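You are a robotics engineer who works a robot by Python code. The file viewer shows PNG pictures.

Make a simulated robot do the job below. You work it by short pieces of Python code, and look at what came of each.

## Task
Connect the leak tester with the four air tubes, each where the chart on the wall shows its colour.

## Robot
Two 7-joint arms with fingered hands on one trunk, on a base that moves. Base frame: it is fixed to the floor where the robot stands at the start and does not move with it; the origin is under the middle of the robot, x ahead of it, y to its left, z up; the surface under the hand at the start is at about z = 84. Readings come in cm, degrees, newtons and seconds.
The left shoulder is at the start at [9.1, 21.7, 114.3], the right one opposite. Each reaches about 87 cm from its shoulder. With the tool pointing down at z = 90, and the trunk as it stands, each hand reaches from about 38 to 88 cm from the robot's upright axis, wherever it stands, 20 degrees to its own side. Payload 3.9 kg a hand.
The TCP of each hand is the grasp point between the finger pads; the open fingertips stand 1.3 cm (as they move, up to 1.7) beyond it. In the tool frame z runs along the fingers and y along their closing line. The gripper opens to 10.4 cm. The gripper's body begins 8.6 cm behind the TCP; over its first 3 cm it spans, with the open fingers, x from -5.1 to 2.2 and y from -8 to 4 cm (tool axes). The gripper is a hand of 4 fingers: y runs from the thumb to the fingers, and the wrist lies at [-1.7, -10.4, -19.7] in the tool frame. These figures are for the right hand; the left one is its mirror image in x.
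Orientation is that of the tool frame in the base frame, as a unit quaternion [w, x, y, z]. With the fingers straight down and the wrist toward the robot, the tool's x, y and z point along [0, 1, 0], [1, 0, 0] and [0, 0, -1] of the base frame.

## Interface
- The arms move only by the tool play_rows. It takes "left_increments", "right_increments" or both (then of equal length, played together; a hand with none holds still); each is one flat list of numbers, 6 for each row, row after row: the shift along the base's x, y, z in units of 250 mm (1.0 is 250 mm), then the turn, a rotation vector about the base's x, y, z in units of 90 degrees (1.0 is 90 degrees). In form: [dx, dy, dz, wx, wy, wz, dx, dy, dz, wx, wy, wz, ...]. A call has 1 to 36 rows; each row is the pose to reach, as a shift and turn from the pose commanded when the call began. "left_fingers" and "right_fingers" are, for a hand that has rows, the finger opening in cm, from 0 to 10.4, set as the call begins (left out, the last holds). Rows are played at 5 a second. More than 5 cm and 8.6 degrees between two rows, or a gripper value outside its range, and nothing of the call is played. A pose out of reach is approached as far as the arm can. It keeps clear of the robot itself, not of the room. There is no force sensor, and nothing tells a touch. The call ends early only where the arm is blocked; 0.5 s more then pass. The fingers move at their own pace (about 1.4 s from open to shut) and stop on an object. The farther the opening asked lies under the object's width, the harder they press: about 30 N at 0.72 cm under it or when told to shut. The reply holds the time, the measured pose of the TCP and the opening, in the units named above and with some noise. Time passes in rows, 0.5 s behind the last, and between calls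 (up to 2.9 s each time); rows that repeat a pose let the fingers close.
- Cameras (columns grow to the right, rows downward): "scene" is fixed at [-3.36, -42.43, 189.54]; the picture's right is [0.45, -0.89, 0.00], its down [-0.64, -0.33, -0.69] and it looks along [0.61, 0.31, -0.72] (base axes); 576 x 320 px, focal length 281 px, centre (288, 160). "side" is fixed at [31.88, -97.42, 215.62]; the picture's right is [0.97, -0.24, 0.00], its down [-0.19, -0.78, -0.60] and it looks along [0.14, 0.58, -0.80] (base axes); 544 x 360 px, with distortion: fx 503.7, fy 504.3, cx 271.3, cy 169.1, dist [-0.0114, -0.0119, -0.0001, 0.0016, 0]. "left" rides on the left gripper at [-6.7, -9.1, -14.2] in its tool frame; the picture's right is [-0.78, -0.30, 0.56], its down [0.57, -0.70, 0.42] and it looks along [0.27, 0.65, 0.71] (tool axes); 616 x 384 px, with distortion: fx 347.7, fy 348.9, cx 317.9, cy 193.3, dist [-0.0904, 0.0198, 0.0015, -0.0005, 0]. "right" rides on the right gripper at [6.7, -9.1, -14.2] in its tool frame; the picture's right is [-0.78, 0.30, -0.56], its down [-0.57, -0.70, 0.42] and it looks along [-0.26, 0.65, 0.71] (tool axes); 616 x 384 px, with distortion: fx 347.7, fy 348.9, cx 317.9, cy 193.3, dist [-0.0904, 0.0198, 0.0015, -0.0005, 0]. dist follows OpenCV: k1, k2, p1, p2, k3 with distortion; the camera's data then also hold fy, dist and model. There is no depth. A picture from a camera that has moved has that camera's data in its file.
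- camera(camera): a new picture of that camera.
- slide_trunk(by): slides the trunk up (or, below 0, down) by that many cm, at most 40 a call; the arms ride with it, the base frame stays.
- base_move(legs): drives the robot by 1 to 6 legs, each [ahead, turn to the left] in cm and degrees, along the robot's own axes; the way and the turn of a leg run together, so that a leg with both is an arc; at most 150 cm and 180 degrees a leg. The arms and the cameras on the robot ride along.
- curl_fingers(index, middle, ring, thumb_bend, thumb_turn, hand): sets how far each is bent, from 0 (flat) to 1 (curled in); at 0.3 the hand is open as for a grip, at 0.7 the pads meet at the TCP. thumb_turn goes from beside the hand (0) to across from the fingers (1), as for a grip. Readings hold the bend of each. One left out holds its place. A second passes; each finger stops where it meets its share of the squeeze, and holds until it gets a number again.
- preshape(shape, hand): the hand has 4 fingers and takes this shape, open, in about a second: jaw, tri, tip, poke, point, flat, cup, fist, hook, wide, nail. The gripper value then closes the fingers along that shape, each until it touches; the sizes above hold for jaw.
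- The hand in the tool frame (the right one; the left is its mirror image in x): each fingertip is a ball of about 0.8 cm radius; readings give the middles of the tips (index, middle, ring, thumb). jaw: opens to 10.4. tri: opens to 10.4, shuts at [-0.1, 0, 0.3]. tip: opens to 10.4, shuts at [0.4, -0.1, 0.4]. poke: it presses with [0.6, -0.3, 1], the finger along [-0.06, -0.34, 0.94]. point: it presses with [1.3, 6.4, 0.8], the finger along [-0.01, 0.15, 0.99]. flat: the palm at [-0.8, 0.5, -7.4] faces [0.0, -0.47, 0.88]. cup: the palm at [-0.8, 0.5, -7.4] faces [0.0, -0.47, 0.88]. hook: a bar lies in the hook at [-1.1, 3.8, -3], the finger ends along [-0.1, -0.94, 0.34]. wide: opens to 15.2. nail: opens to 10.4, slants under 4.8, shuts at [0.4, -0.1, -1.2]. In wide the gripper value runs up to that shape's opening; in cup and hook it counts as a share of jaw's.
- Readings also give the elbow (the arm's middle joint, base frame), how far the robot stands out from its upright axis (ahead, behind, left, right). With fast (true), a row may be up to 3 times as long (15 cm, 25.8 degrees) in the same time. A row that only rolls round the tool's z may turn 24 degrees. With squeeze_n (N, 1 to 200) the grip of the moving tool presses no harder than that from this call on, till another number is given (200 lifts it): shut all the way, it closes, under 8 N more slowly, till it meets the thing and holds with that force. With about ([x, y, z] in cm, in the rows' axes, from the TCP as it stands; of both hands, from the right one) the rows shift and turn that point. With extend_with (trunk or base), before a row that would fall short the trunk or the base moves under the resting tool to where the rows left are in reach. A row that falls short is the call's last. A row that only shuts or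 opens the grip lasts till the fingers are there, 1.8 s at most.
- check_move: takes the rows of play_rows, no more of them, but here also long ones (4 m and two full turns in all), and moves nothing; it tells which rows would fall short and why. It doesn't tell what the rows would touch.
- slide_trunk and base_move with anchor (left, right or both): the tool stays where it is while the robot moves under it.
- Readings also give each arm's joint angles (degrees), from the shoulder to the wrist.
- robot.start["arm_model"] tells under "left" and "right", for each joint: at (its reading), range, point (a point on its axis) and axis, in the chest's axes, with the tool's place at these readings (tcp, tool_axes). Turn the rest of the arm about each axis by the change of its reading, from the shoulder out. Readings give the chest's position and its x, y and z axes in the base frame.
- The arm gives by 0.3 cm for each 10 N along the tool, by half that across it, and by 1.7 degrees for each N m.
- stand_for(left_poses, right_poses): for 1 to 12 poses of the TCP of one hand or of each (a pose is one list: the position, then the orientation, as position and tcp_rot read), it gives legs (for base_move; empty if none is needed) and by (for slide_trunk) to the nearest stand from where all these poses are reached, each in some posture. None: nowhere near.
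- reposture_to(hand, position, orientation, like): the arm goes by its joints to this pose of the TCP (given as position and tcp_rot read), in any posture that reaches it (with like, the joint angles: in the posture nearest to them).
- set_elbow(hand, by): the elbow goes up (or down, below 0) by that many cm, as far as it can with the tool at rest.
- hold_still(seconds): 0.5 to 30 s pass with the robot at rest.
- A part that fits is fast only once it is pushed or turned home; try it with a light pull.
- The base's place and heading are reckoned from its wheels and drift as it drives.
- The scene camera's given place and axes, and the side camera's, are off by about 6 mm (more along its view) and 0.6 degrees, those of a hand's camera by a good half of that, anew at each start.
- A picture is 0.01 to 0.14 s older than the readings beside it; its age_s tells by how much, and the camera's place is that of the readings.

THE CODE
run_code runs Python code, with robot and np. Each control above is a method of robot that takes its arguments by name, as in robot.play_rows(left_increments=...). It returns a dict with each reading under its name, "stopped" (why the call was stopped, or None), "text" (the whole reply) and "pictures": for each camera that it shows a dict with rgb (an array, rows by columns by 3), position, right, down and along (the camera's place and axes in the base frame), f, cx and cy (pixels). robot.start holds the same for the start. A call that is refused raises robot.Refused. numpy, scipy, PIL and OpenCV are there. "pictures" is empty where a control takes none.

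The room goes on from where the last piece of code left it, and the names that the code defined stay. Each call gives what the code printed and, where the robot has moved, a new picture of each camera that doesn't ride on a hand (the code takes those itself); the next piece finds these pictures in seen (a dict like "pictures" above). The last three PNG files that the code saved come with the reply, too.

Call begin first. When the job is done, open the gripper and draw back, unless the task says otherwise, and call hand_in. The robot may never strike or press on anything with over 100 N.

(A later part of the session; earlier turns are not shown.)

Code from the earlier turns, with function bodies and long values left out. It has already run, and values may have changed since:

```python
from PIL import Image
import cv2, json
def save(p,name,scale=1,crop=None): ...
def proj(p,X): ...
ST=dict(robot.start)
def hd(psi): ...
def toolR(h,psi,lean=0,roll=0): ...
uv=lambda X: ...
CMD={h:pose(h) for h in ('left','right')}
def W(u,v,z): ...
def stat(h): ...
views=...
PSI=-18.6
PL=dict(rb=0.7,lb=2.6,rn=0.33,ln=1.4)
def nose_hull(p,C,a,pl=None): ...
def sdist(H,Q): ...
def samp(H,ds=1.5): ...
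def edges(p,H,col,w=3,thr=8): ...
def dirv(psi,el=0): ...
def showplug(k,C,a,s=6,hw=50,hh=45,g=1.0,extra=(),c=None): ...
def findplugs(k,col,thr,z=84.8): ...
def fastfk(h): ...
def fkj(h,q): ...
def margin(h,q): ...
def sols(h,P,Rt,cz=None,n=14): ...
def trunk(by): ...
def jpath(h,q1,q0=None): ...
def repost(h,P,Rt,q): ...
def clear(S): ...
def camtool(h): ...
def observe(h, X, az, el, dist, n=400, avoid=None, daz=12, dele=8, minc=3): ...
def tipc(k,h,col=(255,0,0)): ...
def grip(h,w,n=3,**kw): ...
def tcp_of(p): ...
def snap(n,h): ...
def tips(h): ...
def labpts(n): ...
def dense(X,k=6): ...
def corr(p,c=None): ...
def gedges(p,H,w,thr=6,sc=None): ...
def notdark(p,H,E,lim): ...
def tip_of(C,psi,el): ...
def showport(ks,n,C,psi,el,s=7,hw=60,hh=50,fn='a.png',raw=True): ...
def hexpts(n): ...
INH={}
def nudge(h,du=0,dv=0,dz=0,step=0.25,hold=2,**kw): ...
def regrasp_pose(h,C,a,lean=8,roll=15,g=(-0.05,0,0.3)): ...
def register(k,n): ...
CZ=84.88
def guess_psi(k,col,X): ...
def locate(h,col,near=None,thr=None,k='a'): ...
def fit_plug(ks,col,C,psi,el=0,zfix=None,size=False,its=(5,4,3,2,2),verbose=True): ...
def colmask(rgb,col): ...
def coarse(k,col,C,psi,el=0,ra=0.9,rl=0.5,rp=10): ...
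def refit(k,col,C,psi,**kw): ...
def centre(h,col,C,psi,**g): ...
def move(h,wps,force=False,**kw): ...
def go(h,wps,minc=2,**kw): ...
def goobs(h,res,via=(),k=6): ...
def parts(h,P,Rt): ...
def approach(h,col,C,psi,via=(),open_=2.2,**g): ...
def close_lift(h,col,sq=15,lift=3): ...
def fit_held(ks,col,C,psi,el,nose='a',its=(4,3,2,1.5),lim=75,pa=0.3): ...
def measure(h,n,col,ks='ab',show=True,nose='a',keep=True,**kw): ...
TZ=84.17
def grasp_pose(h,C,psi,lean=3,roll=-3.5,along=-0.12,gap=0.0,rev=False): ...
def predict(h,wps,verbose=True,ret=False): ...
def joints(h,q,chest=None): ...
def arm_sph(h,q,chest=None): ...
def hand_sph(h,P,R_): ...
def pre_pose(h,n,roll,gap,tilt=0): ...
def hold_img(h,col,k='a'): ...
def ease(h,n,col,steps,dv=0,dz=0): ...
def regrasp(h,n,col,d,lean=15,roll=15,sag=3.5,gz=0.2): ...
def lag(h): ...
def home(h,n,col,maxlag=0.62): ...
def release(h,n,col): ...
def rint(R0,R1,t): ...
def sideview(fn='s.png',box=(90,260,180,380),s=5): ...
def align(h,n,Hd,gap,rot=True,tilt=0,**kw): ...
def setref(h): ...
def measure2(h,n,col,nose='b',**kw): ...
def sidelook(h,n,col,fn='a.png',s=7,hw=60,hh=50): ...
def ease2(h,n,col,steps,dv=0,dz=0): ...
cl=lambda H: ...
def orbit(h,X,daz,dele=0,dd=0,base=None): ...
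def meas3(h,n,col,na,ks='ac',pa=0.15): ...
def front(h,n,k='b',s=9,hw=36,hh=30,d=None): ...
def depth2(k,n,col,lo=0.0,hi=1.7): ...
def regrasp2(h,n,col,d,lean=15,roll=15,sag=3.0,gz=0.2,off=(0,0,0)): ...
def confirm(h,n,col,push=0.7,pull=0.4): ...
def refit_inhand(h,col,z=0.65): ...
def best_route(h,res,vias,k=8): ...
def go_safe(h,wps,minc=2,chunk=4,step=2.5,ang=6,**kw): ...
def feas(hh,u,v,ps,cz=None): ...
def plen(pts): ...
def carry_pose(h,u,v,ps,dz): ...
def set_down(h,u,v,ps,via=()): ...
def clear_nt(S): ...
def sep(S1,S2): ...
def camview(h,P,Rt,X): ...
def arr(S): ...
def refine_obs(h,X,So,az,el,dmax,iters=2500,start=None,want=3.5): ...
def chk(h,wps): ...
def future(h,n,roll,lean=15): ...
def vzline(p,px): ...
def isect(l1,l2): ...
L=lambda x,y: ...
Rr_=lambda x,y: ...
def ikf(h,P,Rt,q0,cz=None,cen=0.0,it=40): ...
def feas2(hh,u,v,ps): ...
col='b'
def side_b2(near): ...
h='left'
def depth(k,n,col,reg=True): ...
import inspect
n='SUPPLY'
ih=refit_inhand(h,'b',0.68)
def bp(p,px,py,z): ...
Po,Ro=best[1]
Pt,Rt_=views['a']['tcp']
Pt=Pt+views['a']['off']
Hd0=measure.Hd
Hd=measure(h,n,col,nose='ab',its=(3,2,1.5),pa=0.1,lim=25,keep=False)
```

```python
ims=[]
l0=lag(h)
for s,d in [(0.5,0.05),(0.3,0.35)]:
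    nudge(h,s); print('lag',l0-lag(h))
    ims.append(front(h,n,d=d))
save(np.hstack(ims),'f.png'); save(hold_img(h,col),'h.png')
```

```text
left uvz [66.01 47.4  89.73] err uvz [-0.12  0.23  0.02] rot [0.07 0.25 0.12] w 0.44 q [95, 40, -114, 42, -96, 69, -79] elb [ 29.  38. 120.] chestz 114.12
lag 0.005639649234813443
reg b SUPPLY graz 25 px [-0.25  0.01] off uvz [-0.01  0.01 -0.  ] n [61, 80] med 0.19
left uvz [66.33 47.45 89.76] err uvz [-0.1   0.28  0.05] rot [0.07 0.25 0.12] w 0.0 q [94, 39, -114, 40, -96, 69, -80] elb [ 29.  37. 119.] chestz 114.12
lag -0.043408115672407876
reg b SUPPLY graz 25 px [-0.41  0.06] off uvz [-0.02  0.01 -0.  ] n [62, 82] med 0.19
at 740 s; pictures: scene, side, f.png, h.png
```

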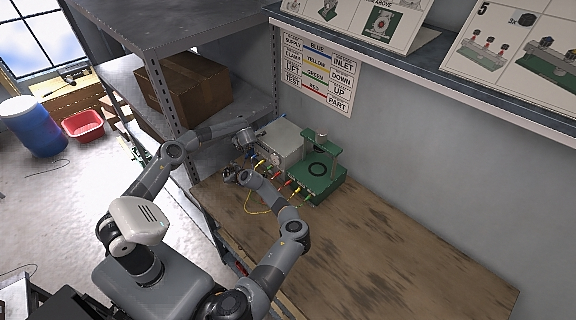

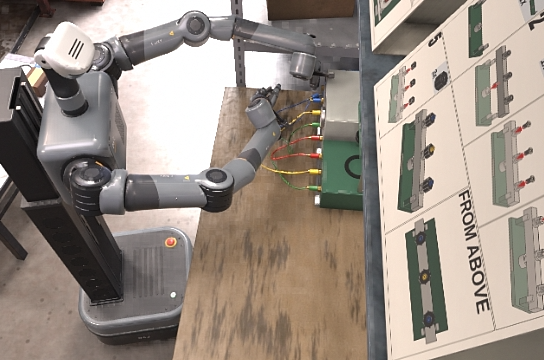

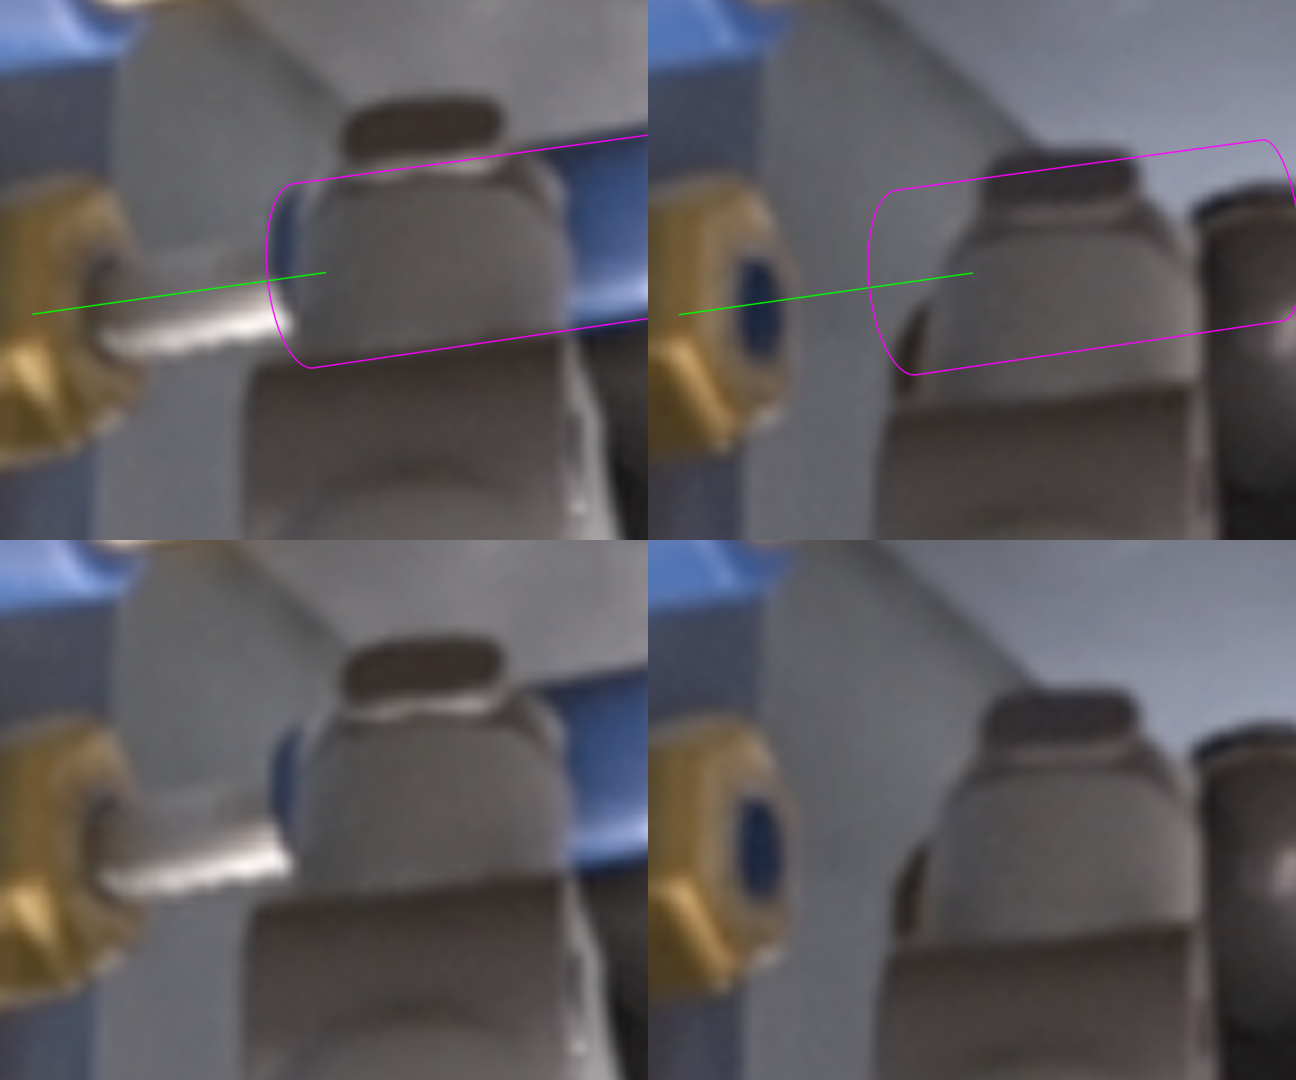

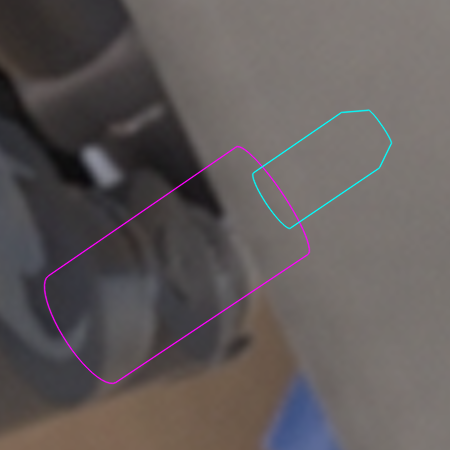

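```python
sideview(box=(60,200,200,360),s=7)
snap('a','left');snap('b','right')
Image.fromarray(views['a']['rgb']).resize((1232,768),Image.BICUBIC).save('l.png')
Image.fromarray(views['b']['rgb']).resize((1232,768),Image.BICUBIC).save('r.png')
```

```text
at 740 s; pictures: s.png, l.png, r.png
```

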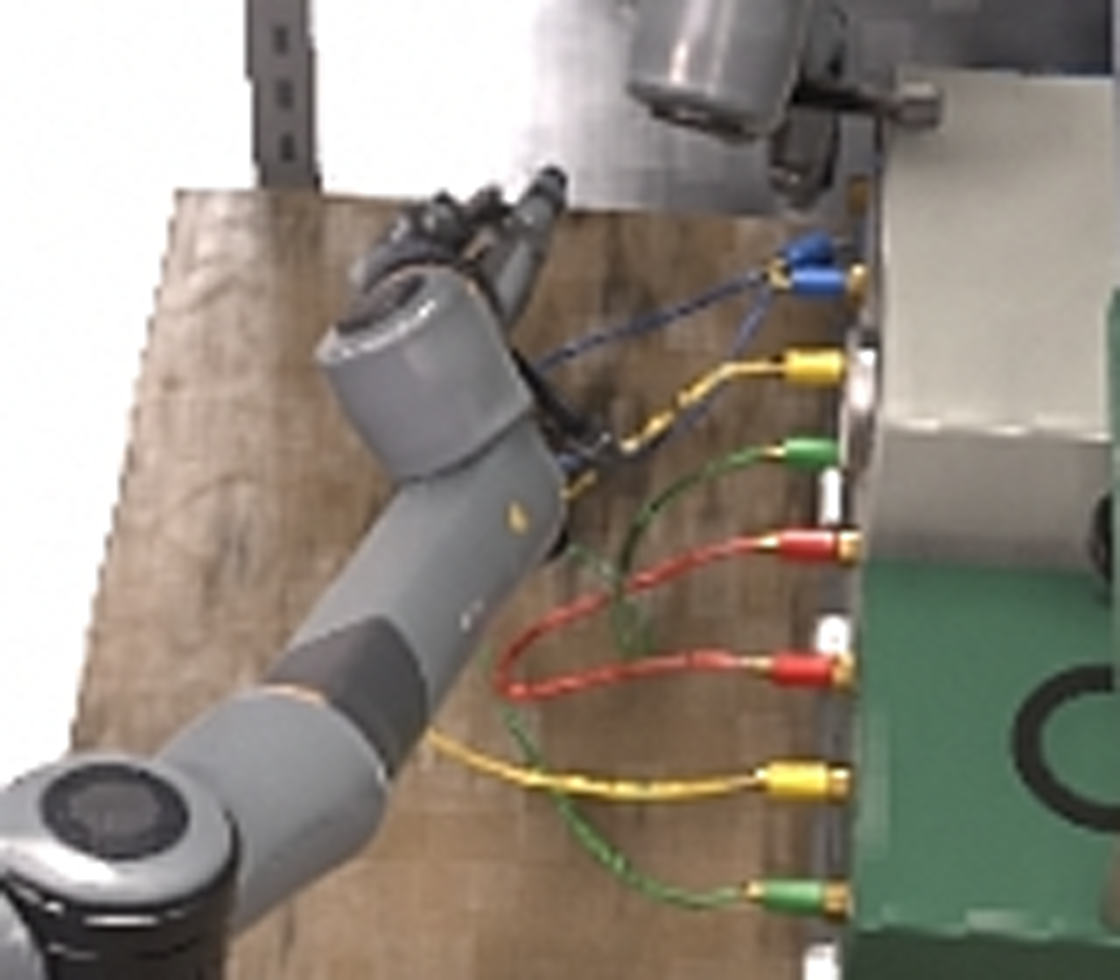

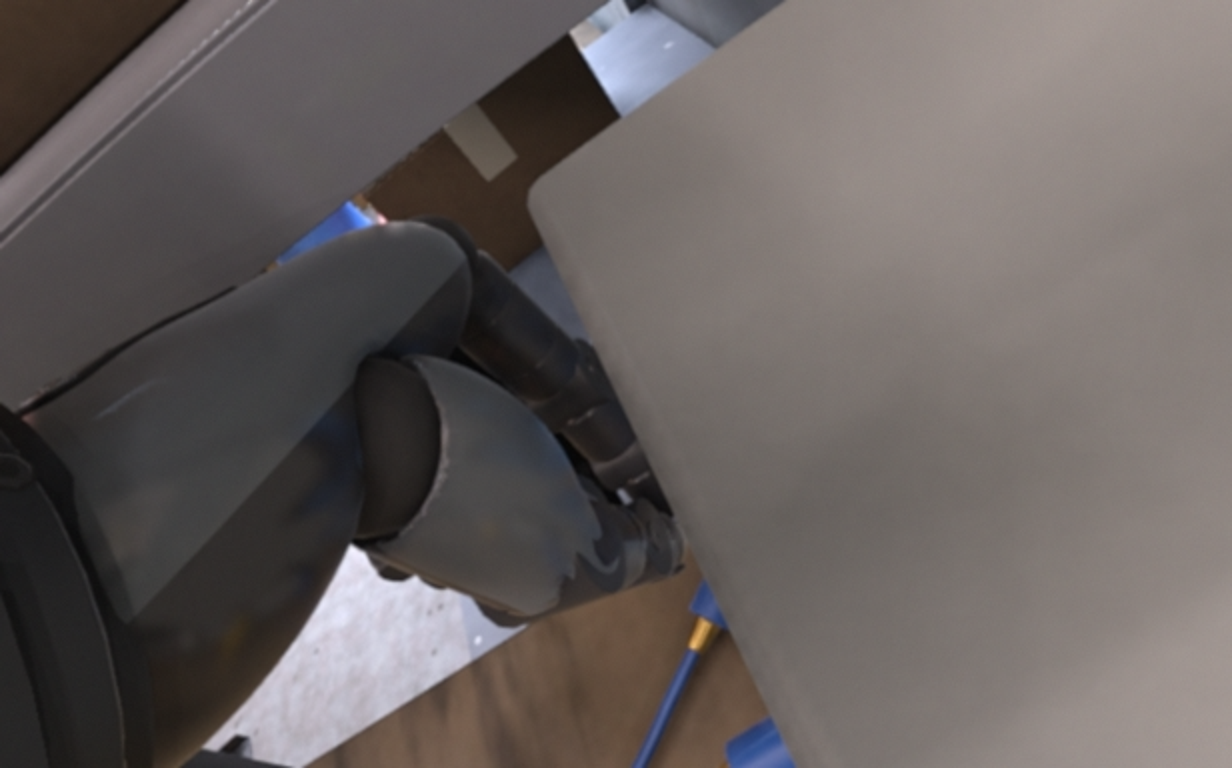

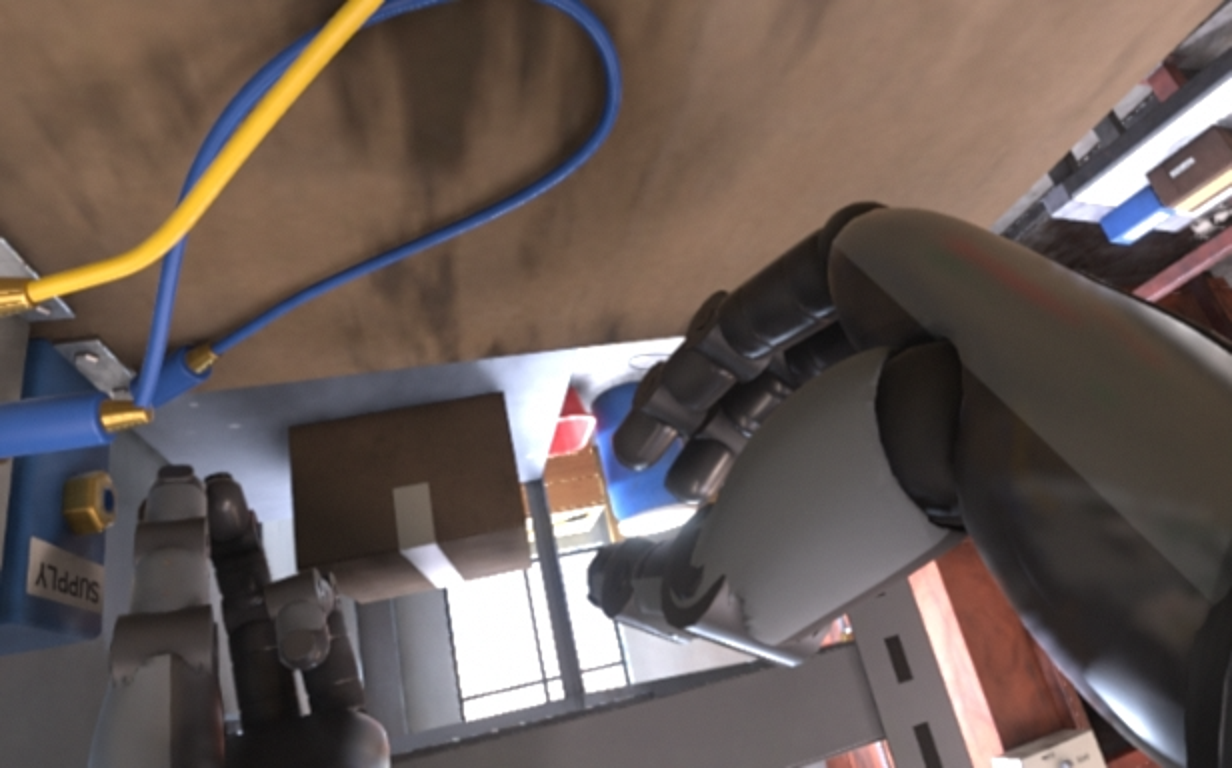

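```python
nudge(h,-4,-0.5,0,step=1.0)
snap('a','left');snap('b','right')
Image.fromarray(views['a']['rgb']).resize((1232,768),Image.BICUBIC).save('l.png')
```

```text
left uvz [62.24 46.97 89.83] err uvz [-0.19  0.3   0.12] rot [0.11 0.03 0.  ] w 0.0 q [99, 48, -118, 58, -98, 69, -71] elb [ 27.  40. 123.] chestz 114.22
at 741 s; pictures: scene, side, l.png
```

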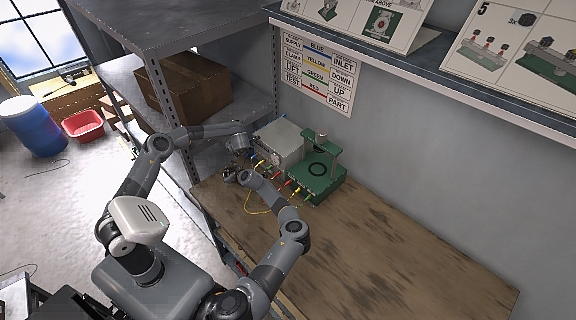

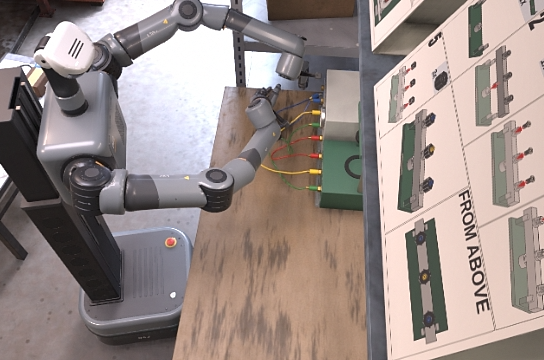

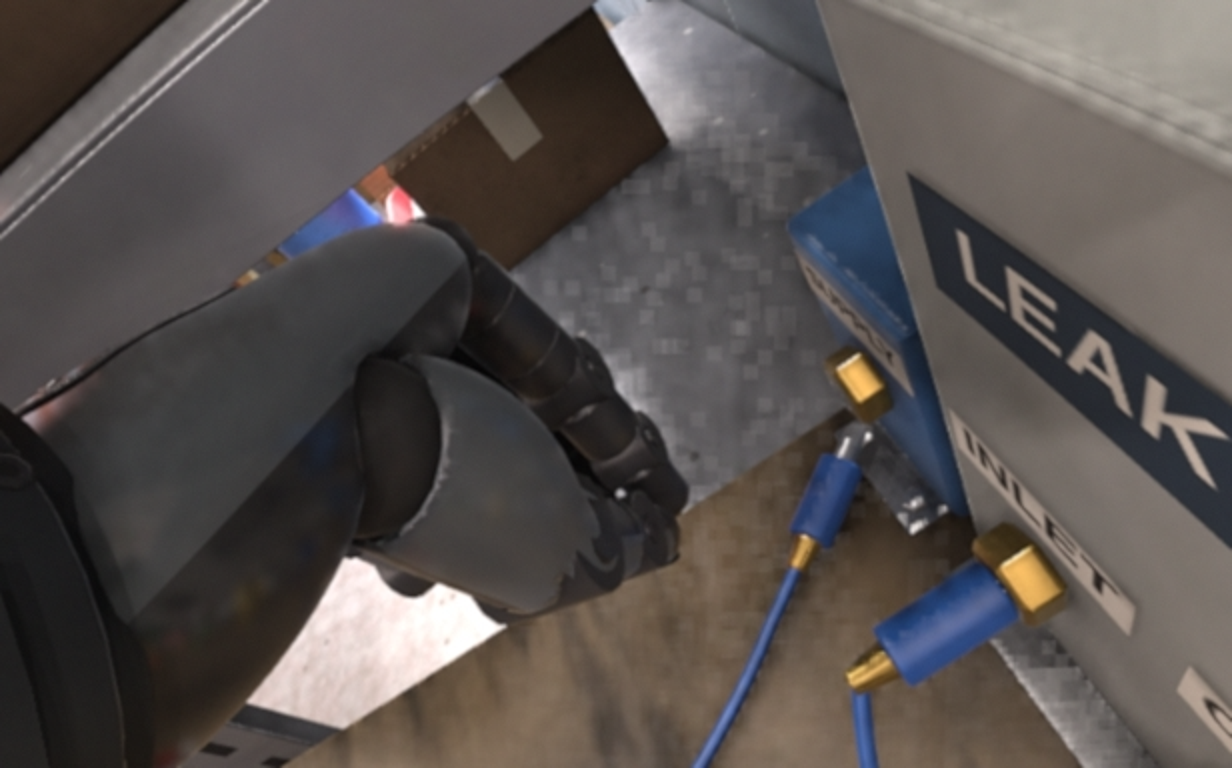

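```python
print(PL,CZ)
register('a','SUPPLY');register('b','SUPPLY')
pa=corr(views['a']);pb=corr(views['b'])
def bp2(p,px,py,z): return bp(p,px/2,py/2,z)
for (x,y,z) in [(826,500,CZ),(853,442,CZ),(797,568,CZ),(770,628,84.55),(740,695,84.45),(700,765,84.4)]:
    print(np.round(uv(bp2(pa,x,y,z)),2))
print('b')
for (x,y,z) in [(215,350,CZ),(300,297,84.5),(400,253,84.4),(500,210,84.4),(570,168,84.4),(612,105,84.4),(600,35,84.4),(560,2,84.4)]:
    print(np.round(uv(bp2(pb,x,y,z)),2))
print('edge', [np.round(uv(bp2(pa,x,y,84.17)),2) for x,y in [(845,410),(690,507),(500,622),(345,725)]])
C,psi,_=fit_plug(['a'],'b',bp2(pa,826,500,CZ),PSI+38,zfix=CZ)
save(showplug('a',C,hd(psi),6,50,50,0.7),'g.png')
```

```text
{'rb': 0.68, 'lb': 2.55, 'rn': 0.35, 'ln': 1.4} 84.88
reg a SUPPLY graz 11 px [-1.54  1.77] off uvz [0.12 0.02 0.03] n [67, 112] med 0.23
reg b SUPPLY graz 25 px [-0.27 -0.12] off uvz [-0.01  0.01  0.01] n [54, 82] med 0.18
[66.81 47.11 84.88]
[68.57 48.33 84.88]
[64.94 45.71 84.88]
[63.31 44.69 84.55]
[61.59 43.47 84.45]
[59.65 42.34 84.4 ]
b
[64.79 45.62 84.88]
[61.57 43.43 84.5 ]
[58.24 41.6  84.4 ]
[55.17 39.79 84.4 ]
[53.24 38.06 84.4 ]
[52.43 35.69 84.4 ]
[53.14 33.53 84.4 ]
[54.2  32.68 84.4 ]
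edge [array([69.1 , 50.01, 84.17]), array([62.71, 50.14, 84.17]), array([54.23, 50.38, 84.17]), array([46.32, 50.16, 84.17])]
b uvz [66.8  47.15 84.88] psi 18.0 el -0.0 n [65] med 0.08
at 741 s; pictures: g.png
```

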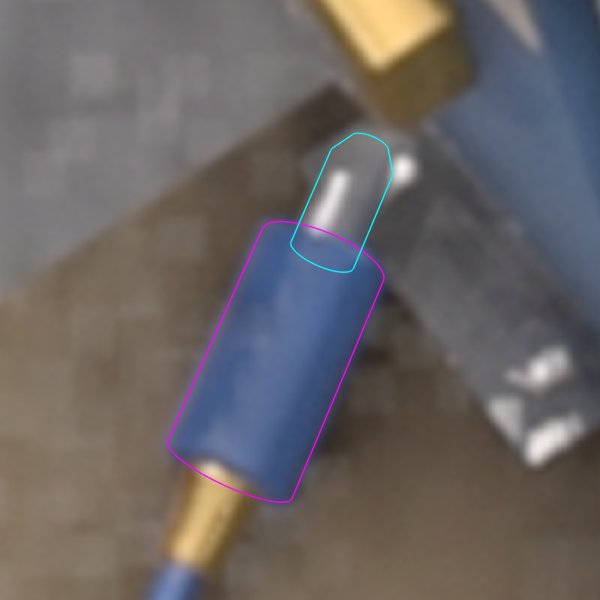

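```python
Rr0=toolR('right',25,8,10)
wps=[(Po+W(0,-6,4),rint(Rr0,Ro,0.95)),(W(53,22,100),rint(Rr0,Ro,0.85)),(W(55,8,102),rint(Rr0,Ro,0.6)),(W(57,-6,102),rint(Rr0,Ro,0.35))]
go('right',wps)
print(ST['left_fingertips'])
Rh=toolR('left',PSI+25,4,-3)
for P in [W(56.8,37.2,89),W(56.8,37.2,85.6),W(47,35.5,85.6)]:
    parts('left',P,Rh)
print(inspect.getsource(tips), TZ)
sideview(box=(60,230,200,360),s=6)
```

```text
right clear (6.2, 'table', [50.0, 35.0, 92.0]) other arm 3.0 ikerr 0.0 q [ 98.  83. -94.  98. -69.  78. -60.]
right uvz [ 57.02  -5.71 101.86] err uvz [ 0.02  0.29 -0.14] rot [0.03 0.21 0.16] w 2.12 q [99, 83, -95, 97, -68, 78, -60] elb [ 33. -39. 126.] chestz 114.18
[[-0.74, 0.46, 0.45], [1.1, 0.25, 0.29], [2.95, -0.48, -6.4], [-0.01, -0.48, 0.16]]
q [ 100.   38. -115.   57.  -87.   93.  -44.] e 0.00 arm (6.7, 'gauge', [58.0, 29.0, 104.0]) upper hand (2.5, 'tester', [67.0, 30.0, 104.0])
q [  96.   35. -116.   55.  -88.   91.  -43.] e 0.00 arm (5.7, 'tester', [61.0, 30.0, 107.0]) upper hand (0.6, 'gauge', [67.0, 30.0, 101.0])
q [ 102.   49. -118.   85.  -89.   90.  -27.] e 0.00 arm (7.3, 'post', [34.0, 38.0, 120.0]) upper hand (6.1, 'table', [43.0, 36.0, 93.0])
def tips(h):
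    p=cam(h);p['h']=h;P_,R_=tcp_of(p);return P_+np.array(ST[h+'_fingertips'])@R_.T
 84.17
at 745 s; pictures: scene, side, s.png
```

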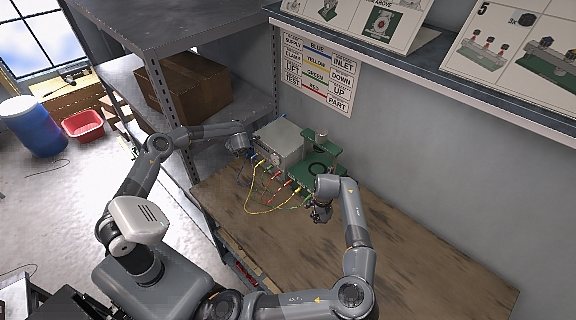

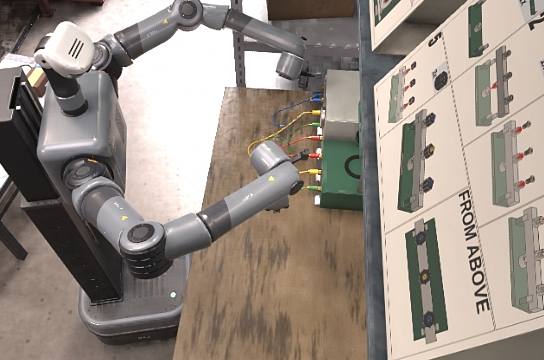

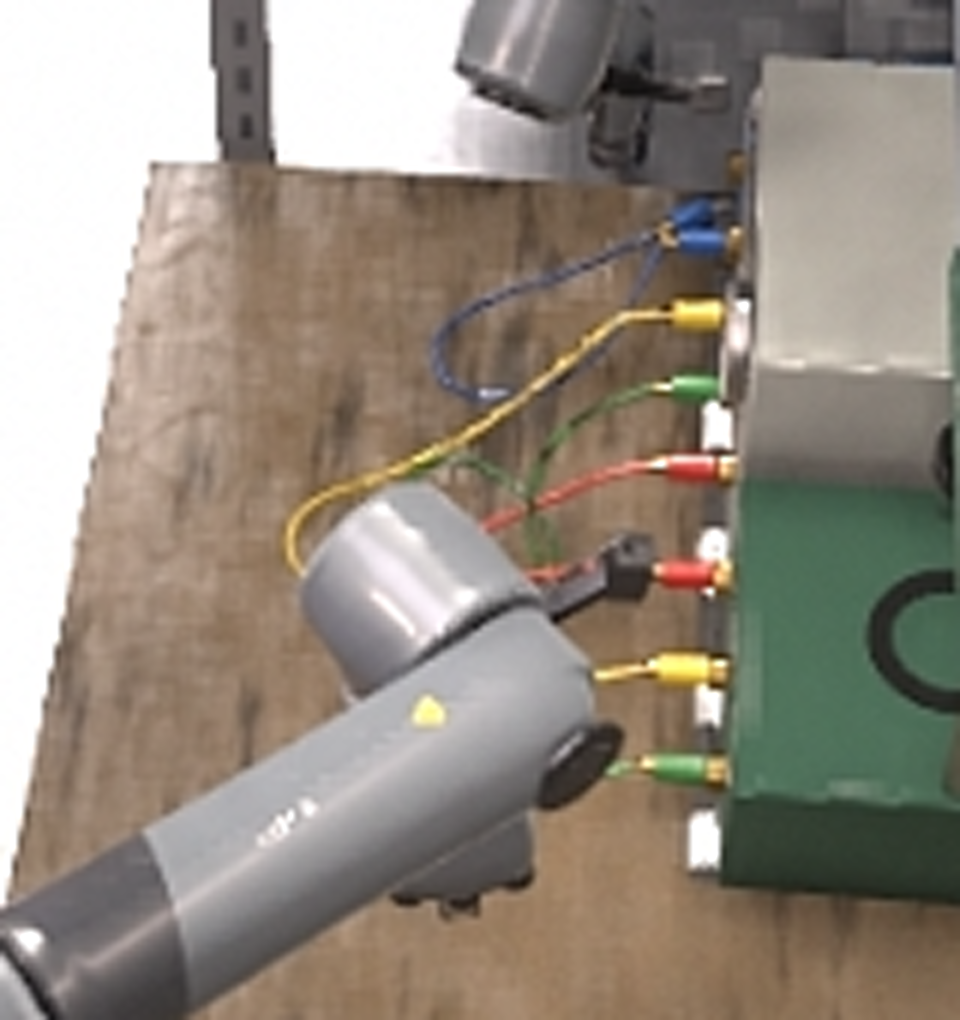

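```python
go('right',[(W(58,-16,102),rint(Rr0,Ro,0.2))])
Rh=toolR('left',PSI+12,6,-2)
R0=CMD[h][1]
go(h,[(W(62,43,92),R0),(W(58,39,91),rint(R0,Rh,0.7)),(W(56.4,36.6,88.5),Rh)],minc=0.5,step=1.2,ang=4)
snap('a',h);pa=corr(views['a'])
im=cv2.resize(views['a']['rgb'],(1232,768),interpolation=cv2.INTER_CUBIC)
tp=tips(h)
for t in tp[[0,1,3]]:
    q=proj(pa,np.array([t[0],t[1],TZ]))
    q=np.array(q).reshape(-1)[:2]*2
    cv2.circle(im,(int(q[0]),int(q[1])),24,(0,255,0),1)
    print(uv(t))
save(im,'l.png')
```

```text
right clear (15.9, 'bridge', [63.0, -9.0, 120.0]) other arm 37.6 ikerr 0.0 q [101.  94. -97. 101. -81.  81. -76.]
right uvz [ 58.04 -15.96 101.88] err uvz [ 0.04  0.04 -0.12] rot [-0.23  0.14 -0.08] w 2.12 q [99, 94, -95, 101, -81, 81, -76] elb [ 29. -42. 126.] chestz 114.18
left clear (2.3, 'beam', [59.0, 48.0, 98.0]) other arm 33.5 ikerr 0.0 q [ 103.   43. -117.   70.  -92.   84.  -46.]
left uvz [56.27 36.83 88.72] err uvz [-0.13  0.23  0.22] rot [0.26 0.09 0.4 ] w 0.0 q [102, 43, -116, 70, -93, 85, -46] elb [ 27.  38. 124.] chestz 114.18
[56.92 37.49 88.31]
[55.16 36.89 88.27]
[56.38 36.4  88.49]
at 749 s; pictures: scene, side, l.png
```

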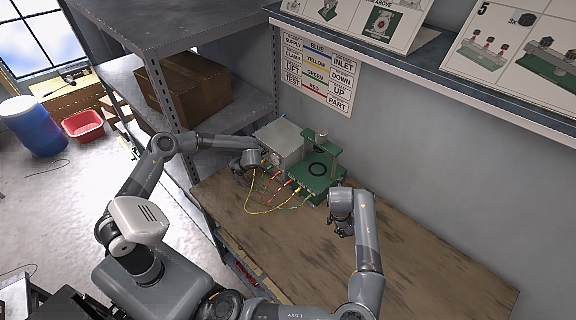

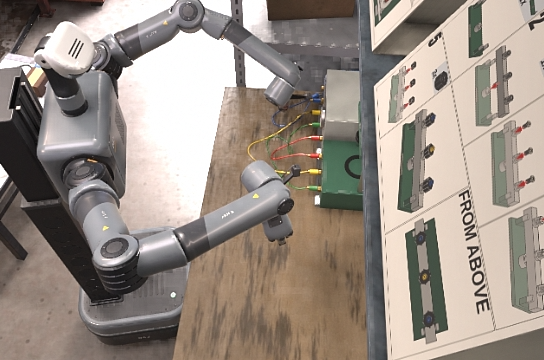

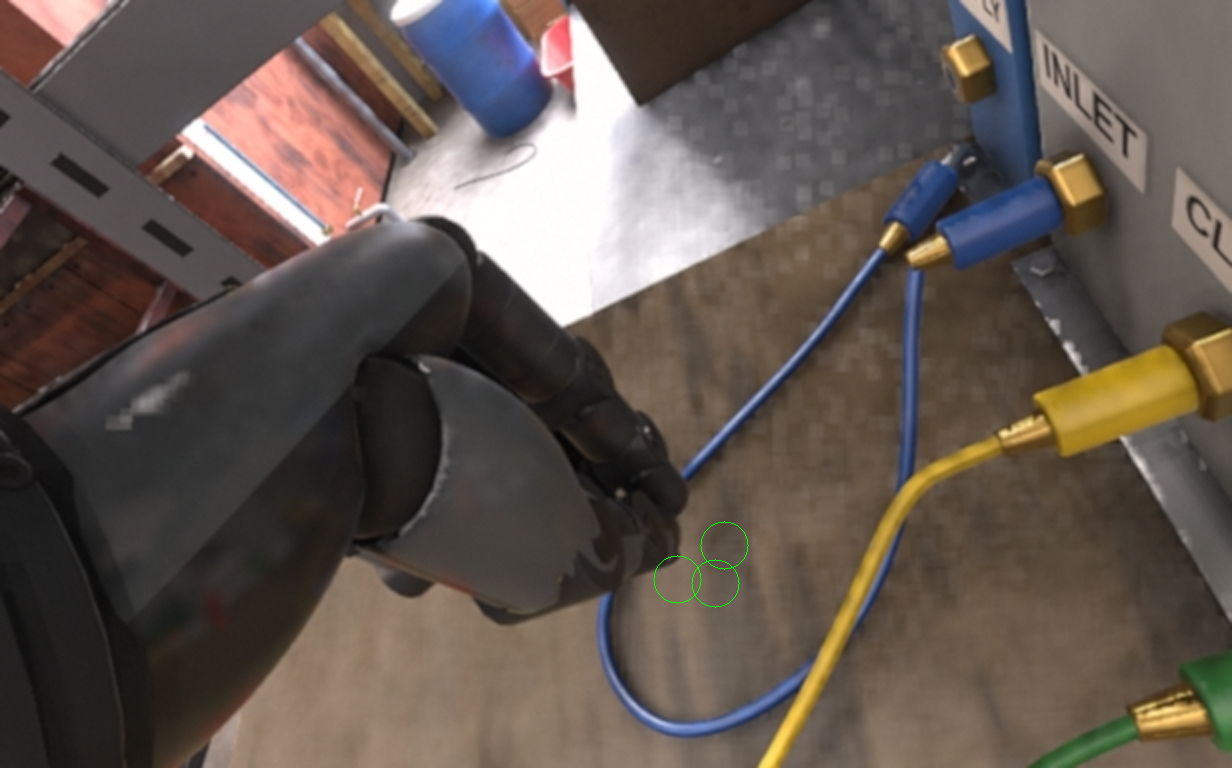

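```python
nudge(h,-0.5,0,-2.6,step=0.6)
z=tips(h)[[0,1,3],2];print(z)
nudge(h,0,0,85.12-z.min(),step=0.15)
print(tips(h)[[0,1,3],2],ST['left_fingertips'])
ims=[]
for k in range(2):
    nudge(h,-2.5,-0.2,0,step=0.4);print(tips(h)[[0,1,3],2])
    snap('a',h);ims.append(views['a']['rgb'])
save(cv2.resize(np.vstack(ims),None,fx=1.6,fy=1.6,interpolation=cv2.INTER_CUBIC),'l.png')
sideview(box=(60,230,200,360),s=6)
```

```text
left uvz [55.77 36.86 85.9 ] err uvz [-0.13  0.26  0.  ] rot [0.28 0.11 0.06] w 0.0 q [100, 42, -117, 70, -94, 83, -44] elb [ 28.  38. 123.] chestz 114.18
[85.63 85.6  85.81]
left uvz [55.61 36.81 85.45] err uvz [-0.29  0.21  0.03] rot [0.28 0.11 0.06] w 0.0 q [100, 42, -117, 70, -94, 83, -44] elb [ 28.  38. 122.] chestz 114.18
[85.08 85.04 85.25] [[-0.74, 0.46, 0.45], [1.1, 0.25, 0.29], [2.95, -0.48, -6.4], [-0.01, -0.48, 0.16]]
left uvz [53.2  36.86 85.48] err uvz [-0.2   0.46  0.06] rot [0.28 0.11 0.06] w 0.0 q [101, 46, -118, 77, -95, 83, -40] elb [ 27.  39. 123.] chestz 114.18
[85.08 85.04 85.25]
left uvz [50.64 36.5  85.51] err uvz [-0.26  0.3   0.09] rot [0.28 0.11 0.06] w 0.0 q [104, 48, -120, 84, -94, 82, -37] elb [ 26.  40. 125.] chestz 113.99
[85.32 85.28 85.5 ]
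at 756 s; pictures: scene, side, l.png, s.png
```

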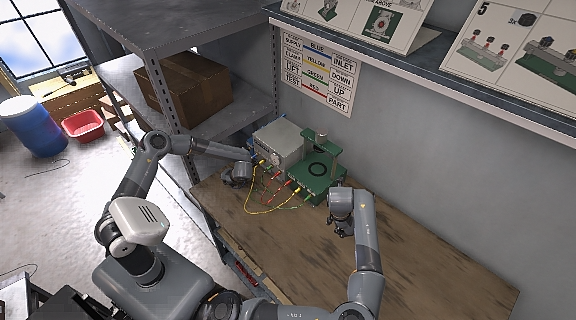

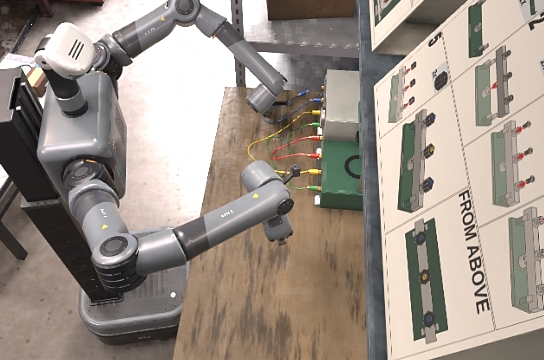

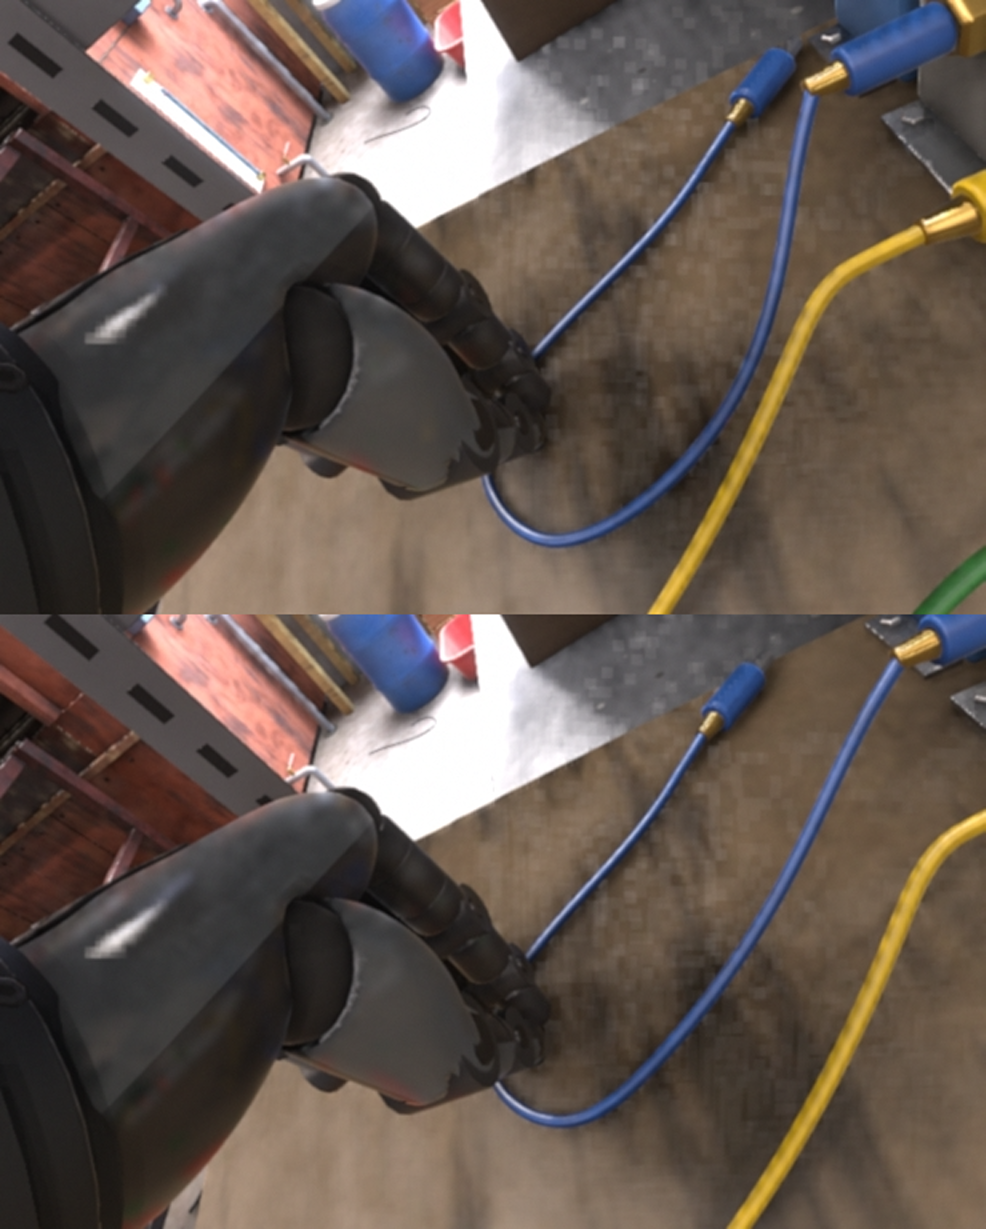

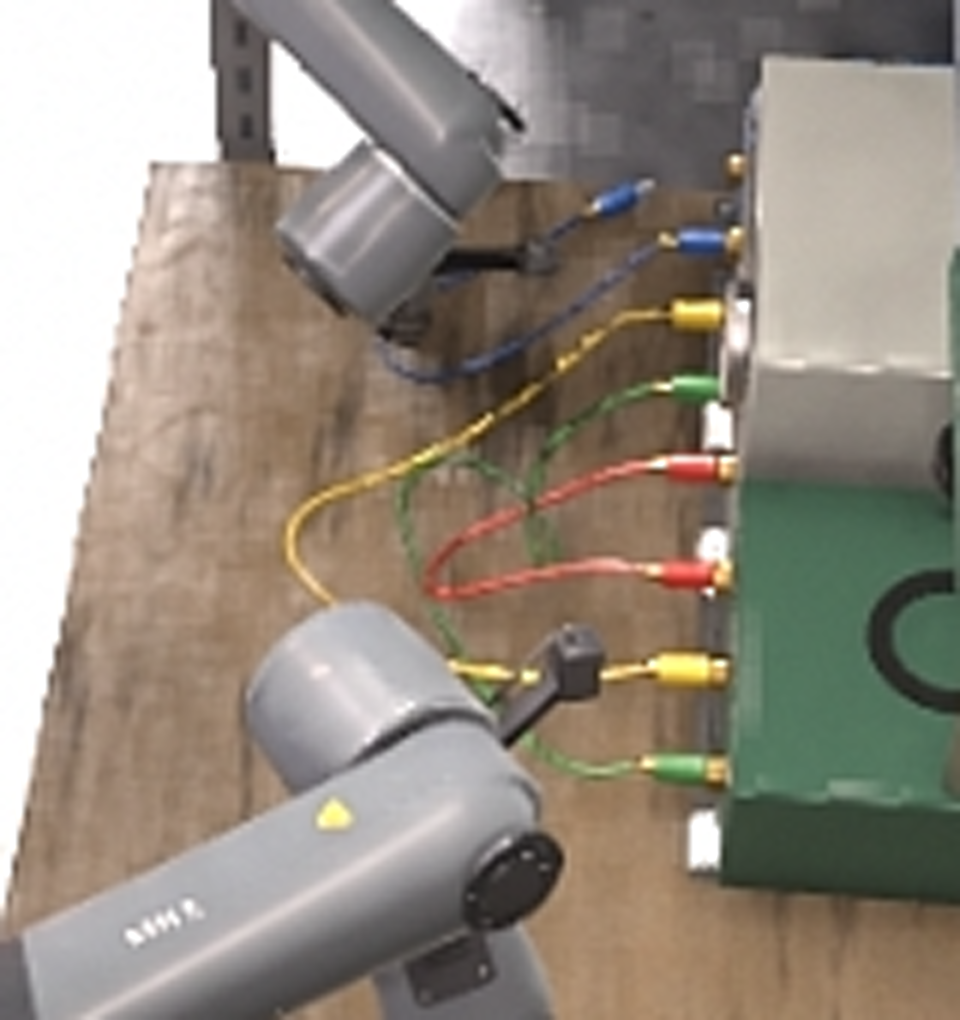

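```python
ims=[]
for du,dv in [(-1.2,-2.6),(-2.0,-2.0)]:
    nudge(h,du,dv,-0.02,step=0.4);print(tips(h)[[0,1,3],2])
    snap('a',h);ims.append(views['a']['rgb'])
save(cv2.resize(np.vstack(ims),None,fx=1.6,fy=1.6,interpolation=cv2.INTER_CUBIC),'l.png')
sideview(box=(60,230,200,360),s=6)
```

```text
left uvz [49.53 34.04 85.44] err uvz [-0.17  0.44  0.04] rot [0.28 0.11 0.06] w 0.0 q [104, 47, -119, 87, -94, 84, -33] elb [ 26.  39. 125.] chestz 113.99
[85.12 85.09 85.3 ]
left uvz [47.86 31.91 85.46] err uvz [0.16 0.31 0.08] rot [ 0.44 -0.09  0.29] w 0.0 q [105, 47, -119, 92, -94, 85, -28] elb [ 26.  39. 125.] chestz 113.93
[85.32 85.2  85.37]
at 761 s; pictures: scene, side, l.png, s.png
```

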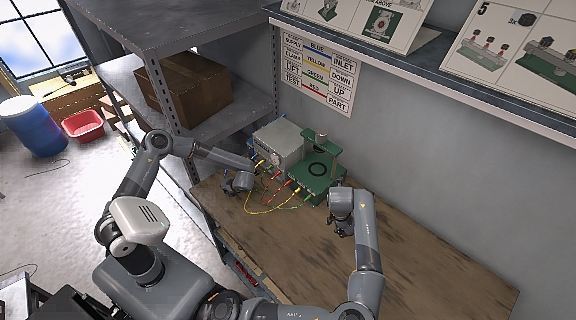

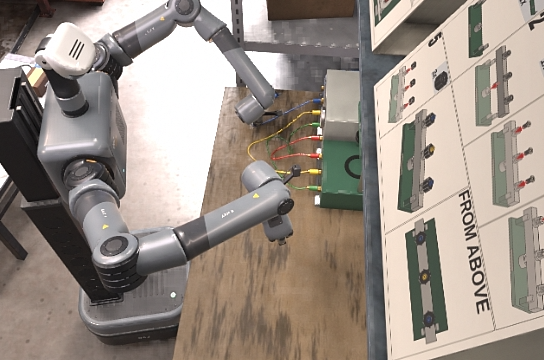

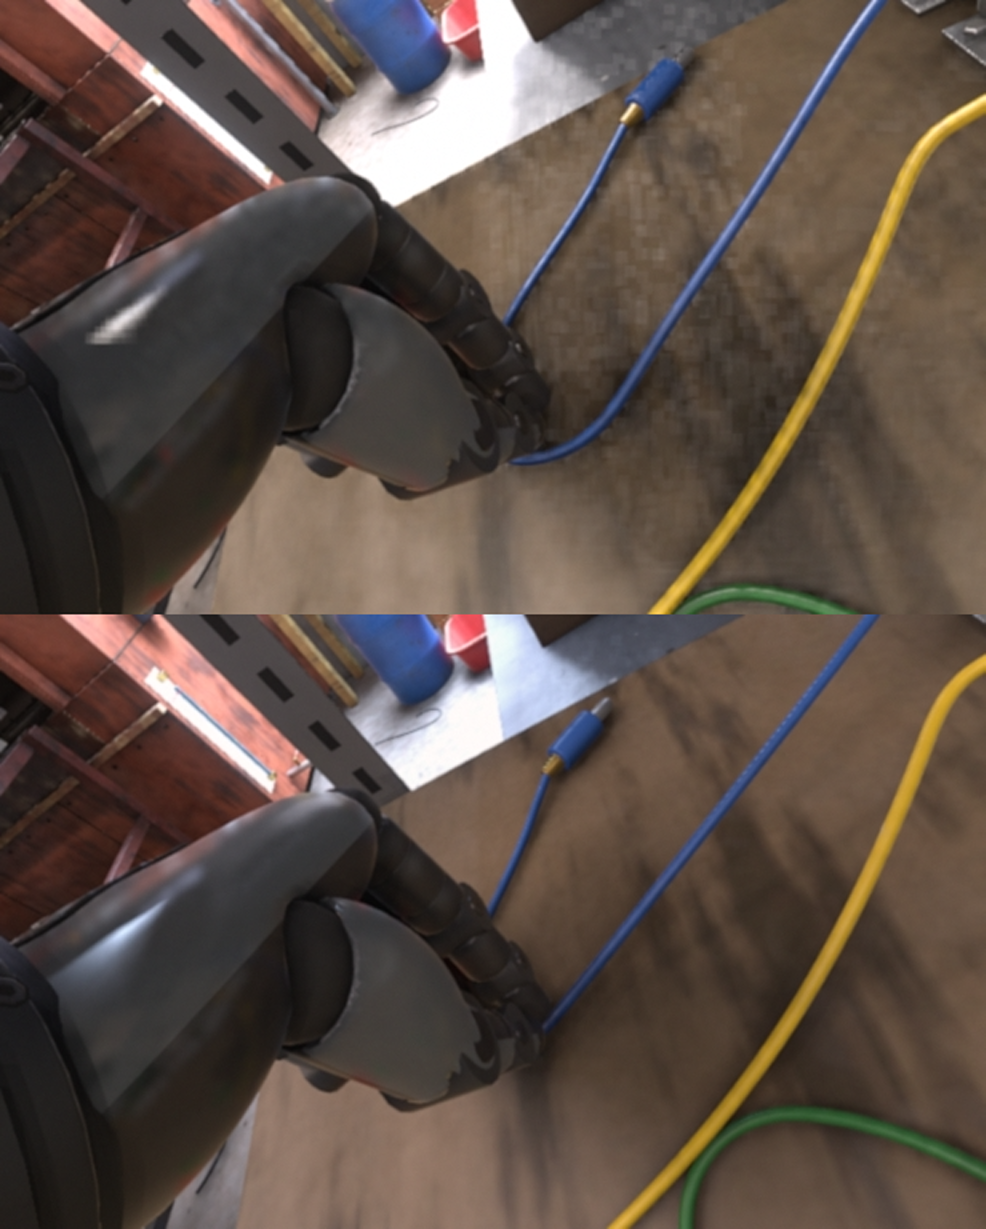

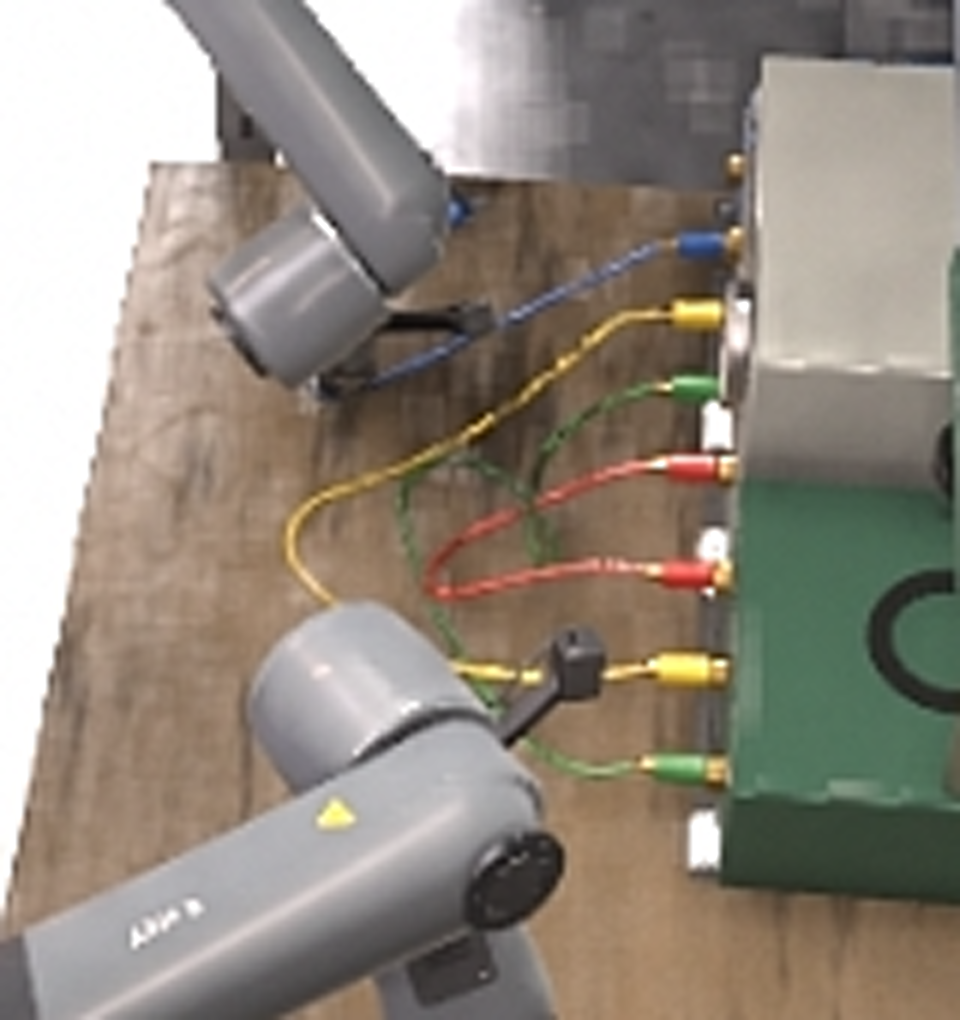

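```python
nudge(h,2.2,-0.5,0,step=0.4)
nudge(h,0.6,0.3,0.8,step=0.25)
snap('a',h);ims=[views['a']['rgb']]
nudge(h,0.6,0.5,3,step=0.6)
snap('a',h);ims.append(views['a']['rgb'])
save(cv2.resize(np.vstack(ims),None,fx=1.6,fy=1.6,interpolation=cv2.INTER_CUBIC),'l.png')
sideview(box=(60,230,200,360),s=6)
```

```text
left uvz [49.63 31.4  85.42] err uvz [-0.27  0.3   0.04] rot [0.13 0.18 0.17] w 0.0 q [104, 44, -118, 86, -92, 85, -31] elb [ 27.  37. 125.] chestz 113.95
left uvz [50.4  31.73 86.1 ] err uvz [-0.1   0.33 -0.08] rot [0.13 0.18 0.17] w 0.0 q [105, 44, -118, 85, -92, 86, -32] elb [ 27.  38. 125.] chestz 113.95
left uvz [50.91 32.23 89.28] err uvz [-0.19  0.33  0.1 ] rot [0.16 0.07 0.28] w 0.0 q [107, 46, -117, 86, -91, 88, -35] elb [ 26.  38. 126.] chestz 113.95
at 766 s; pictures: scene, side, l.png, s.png
```

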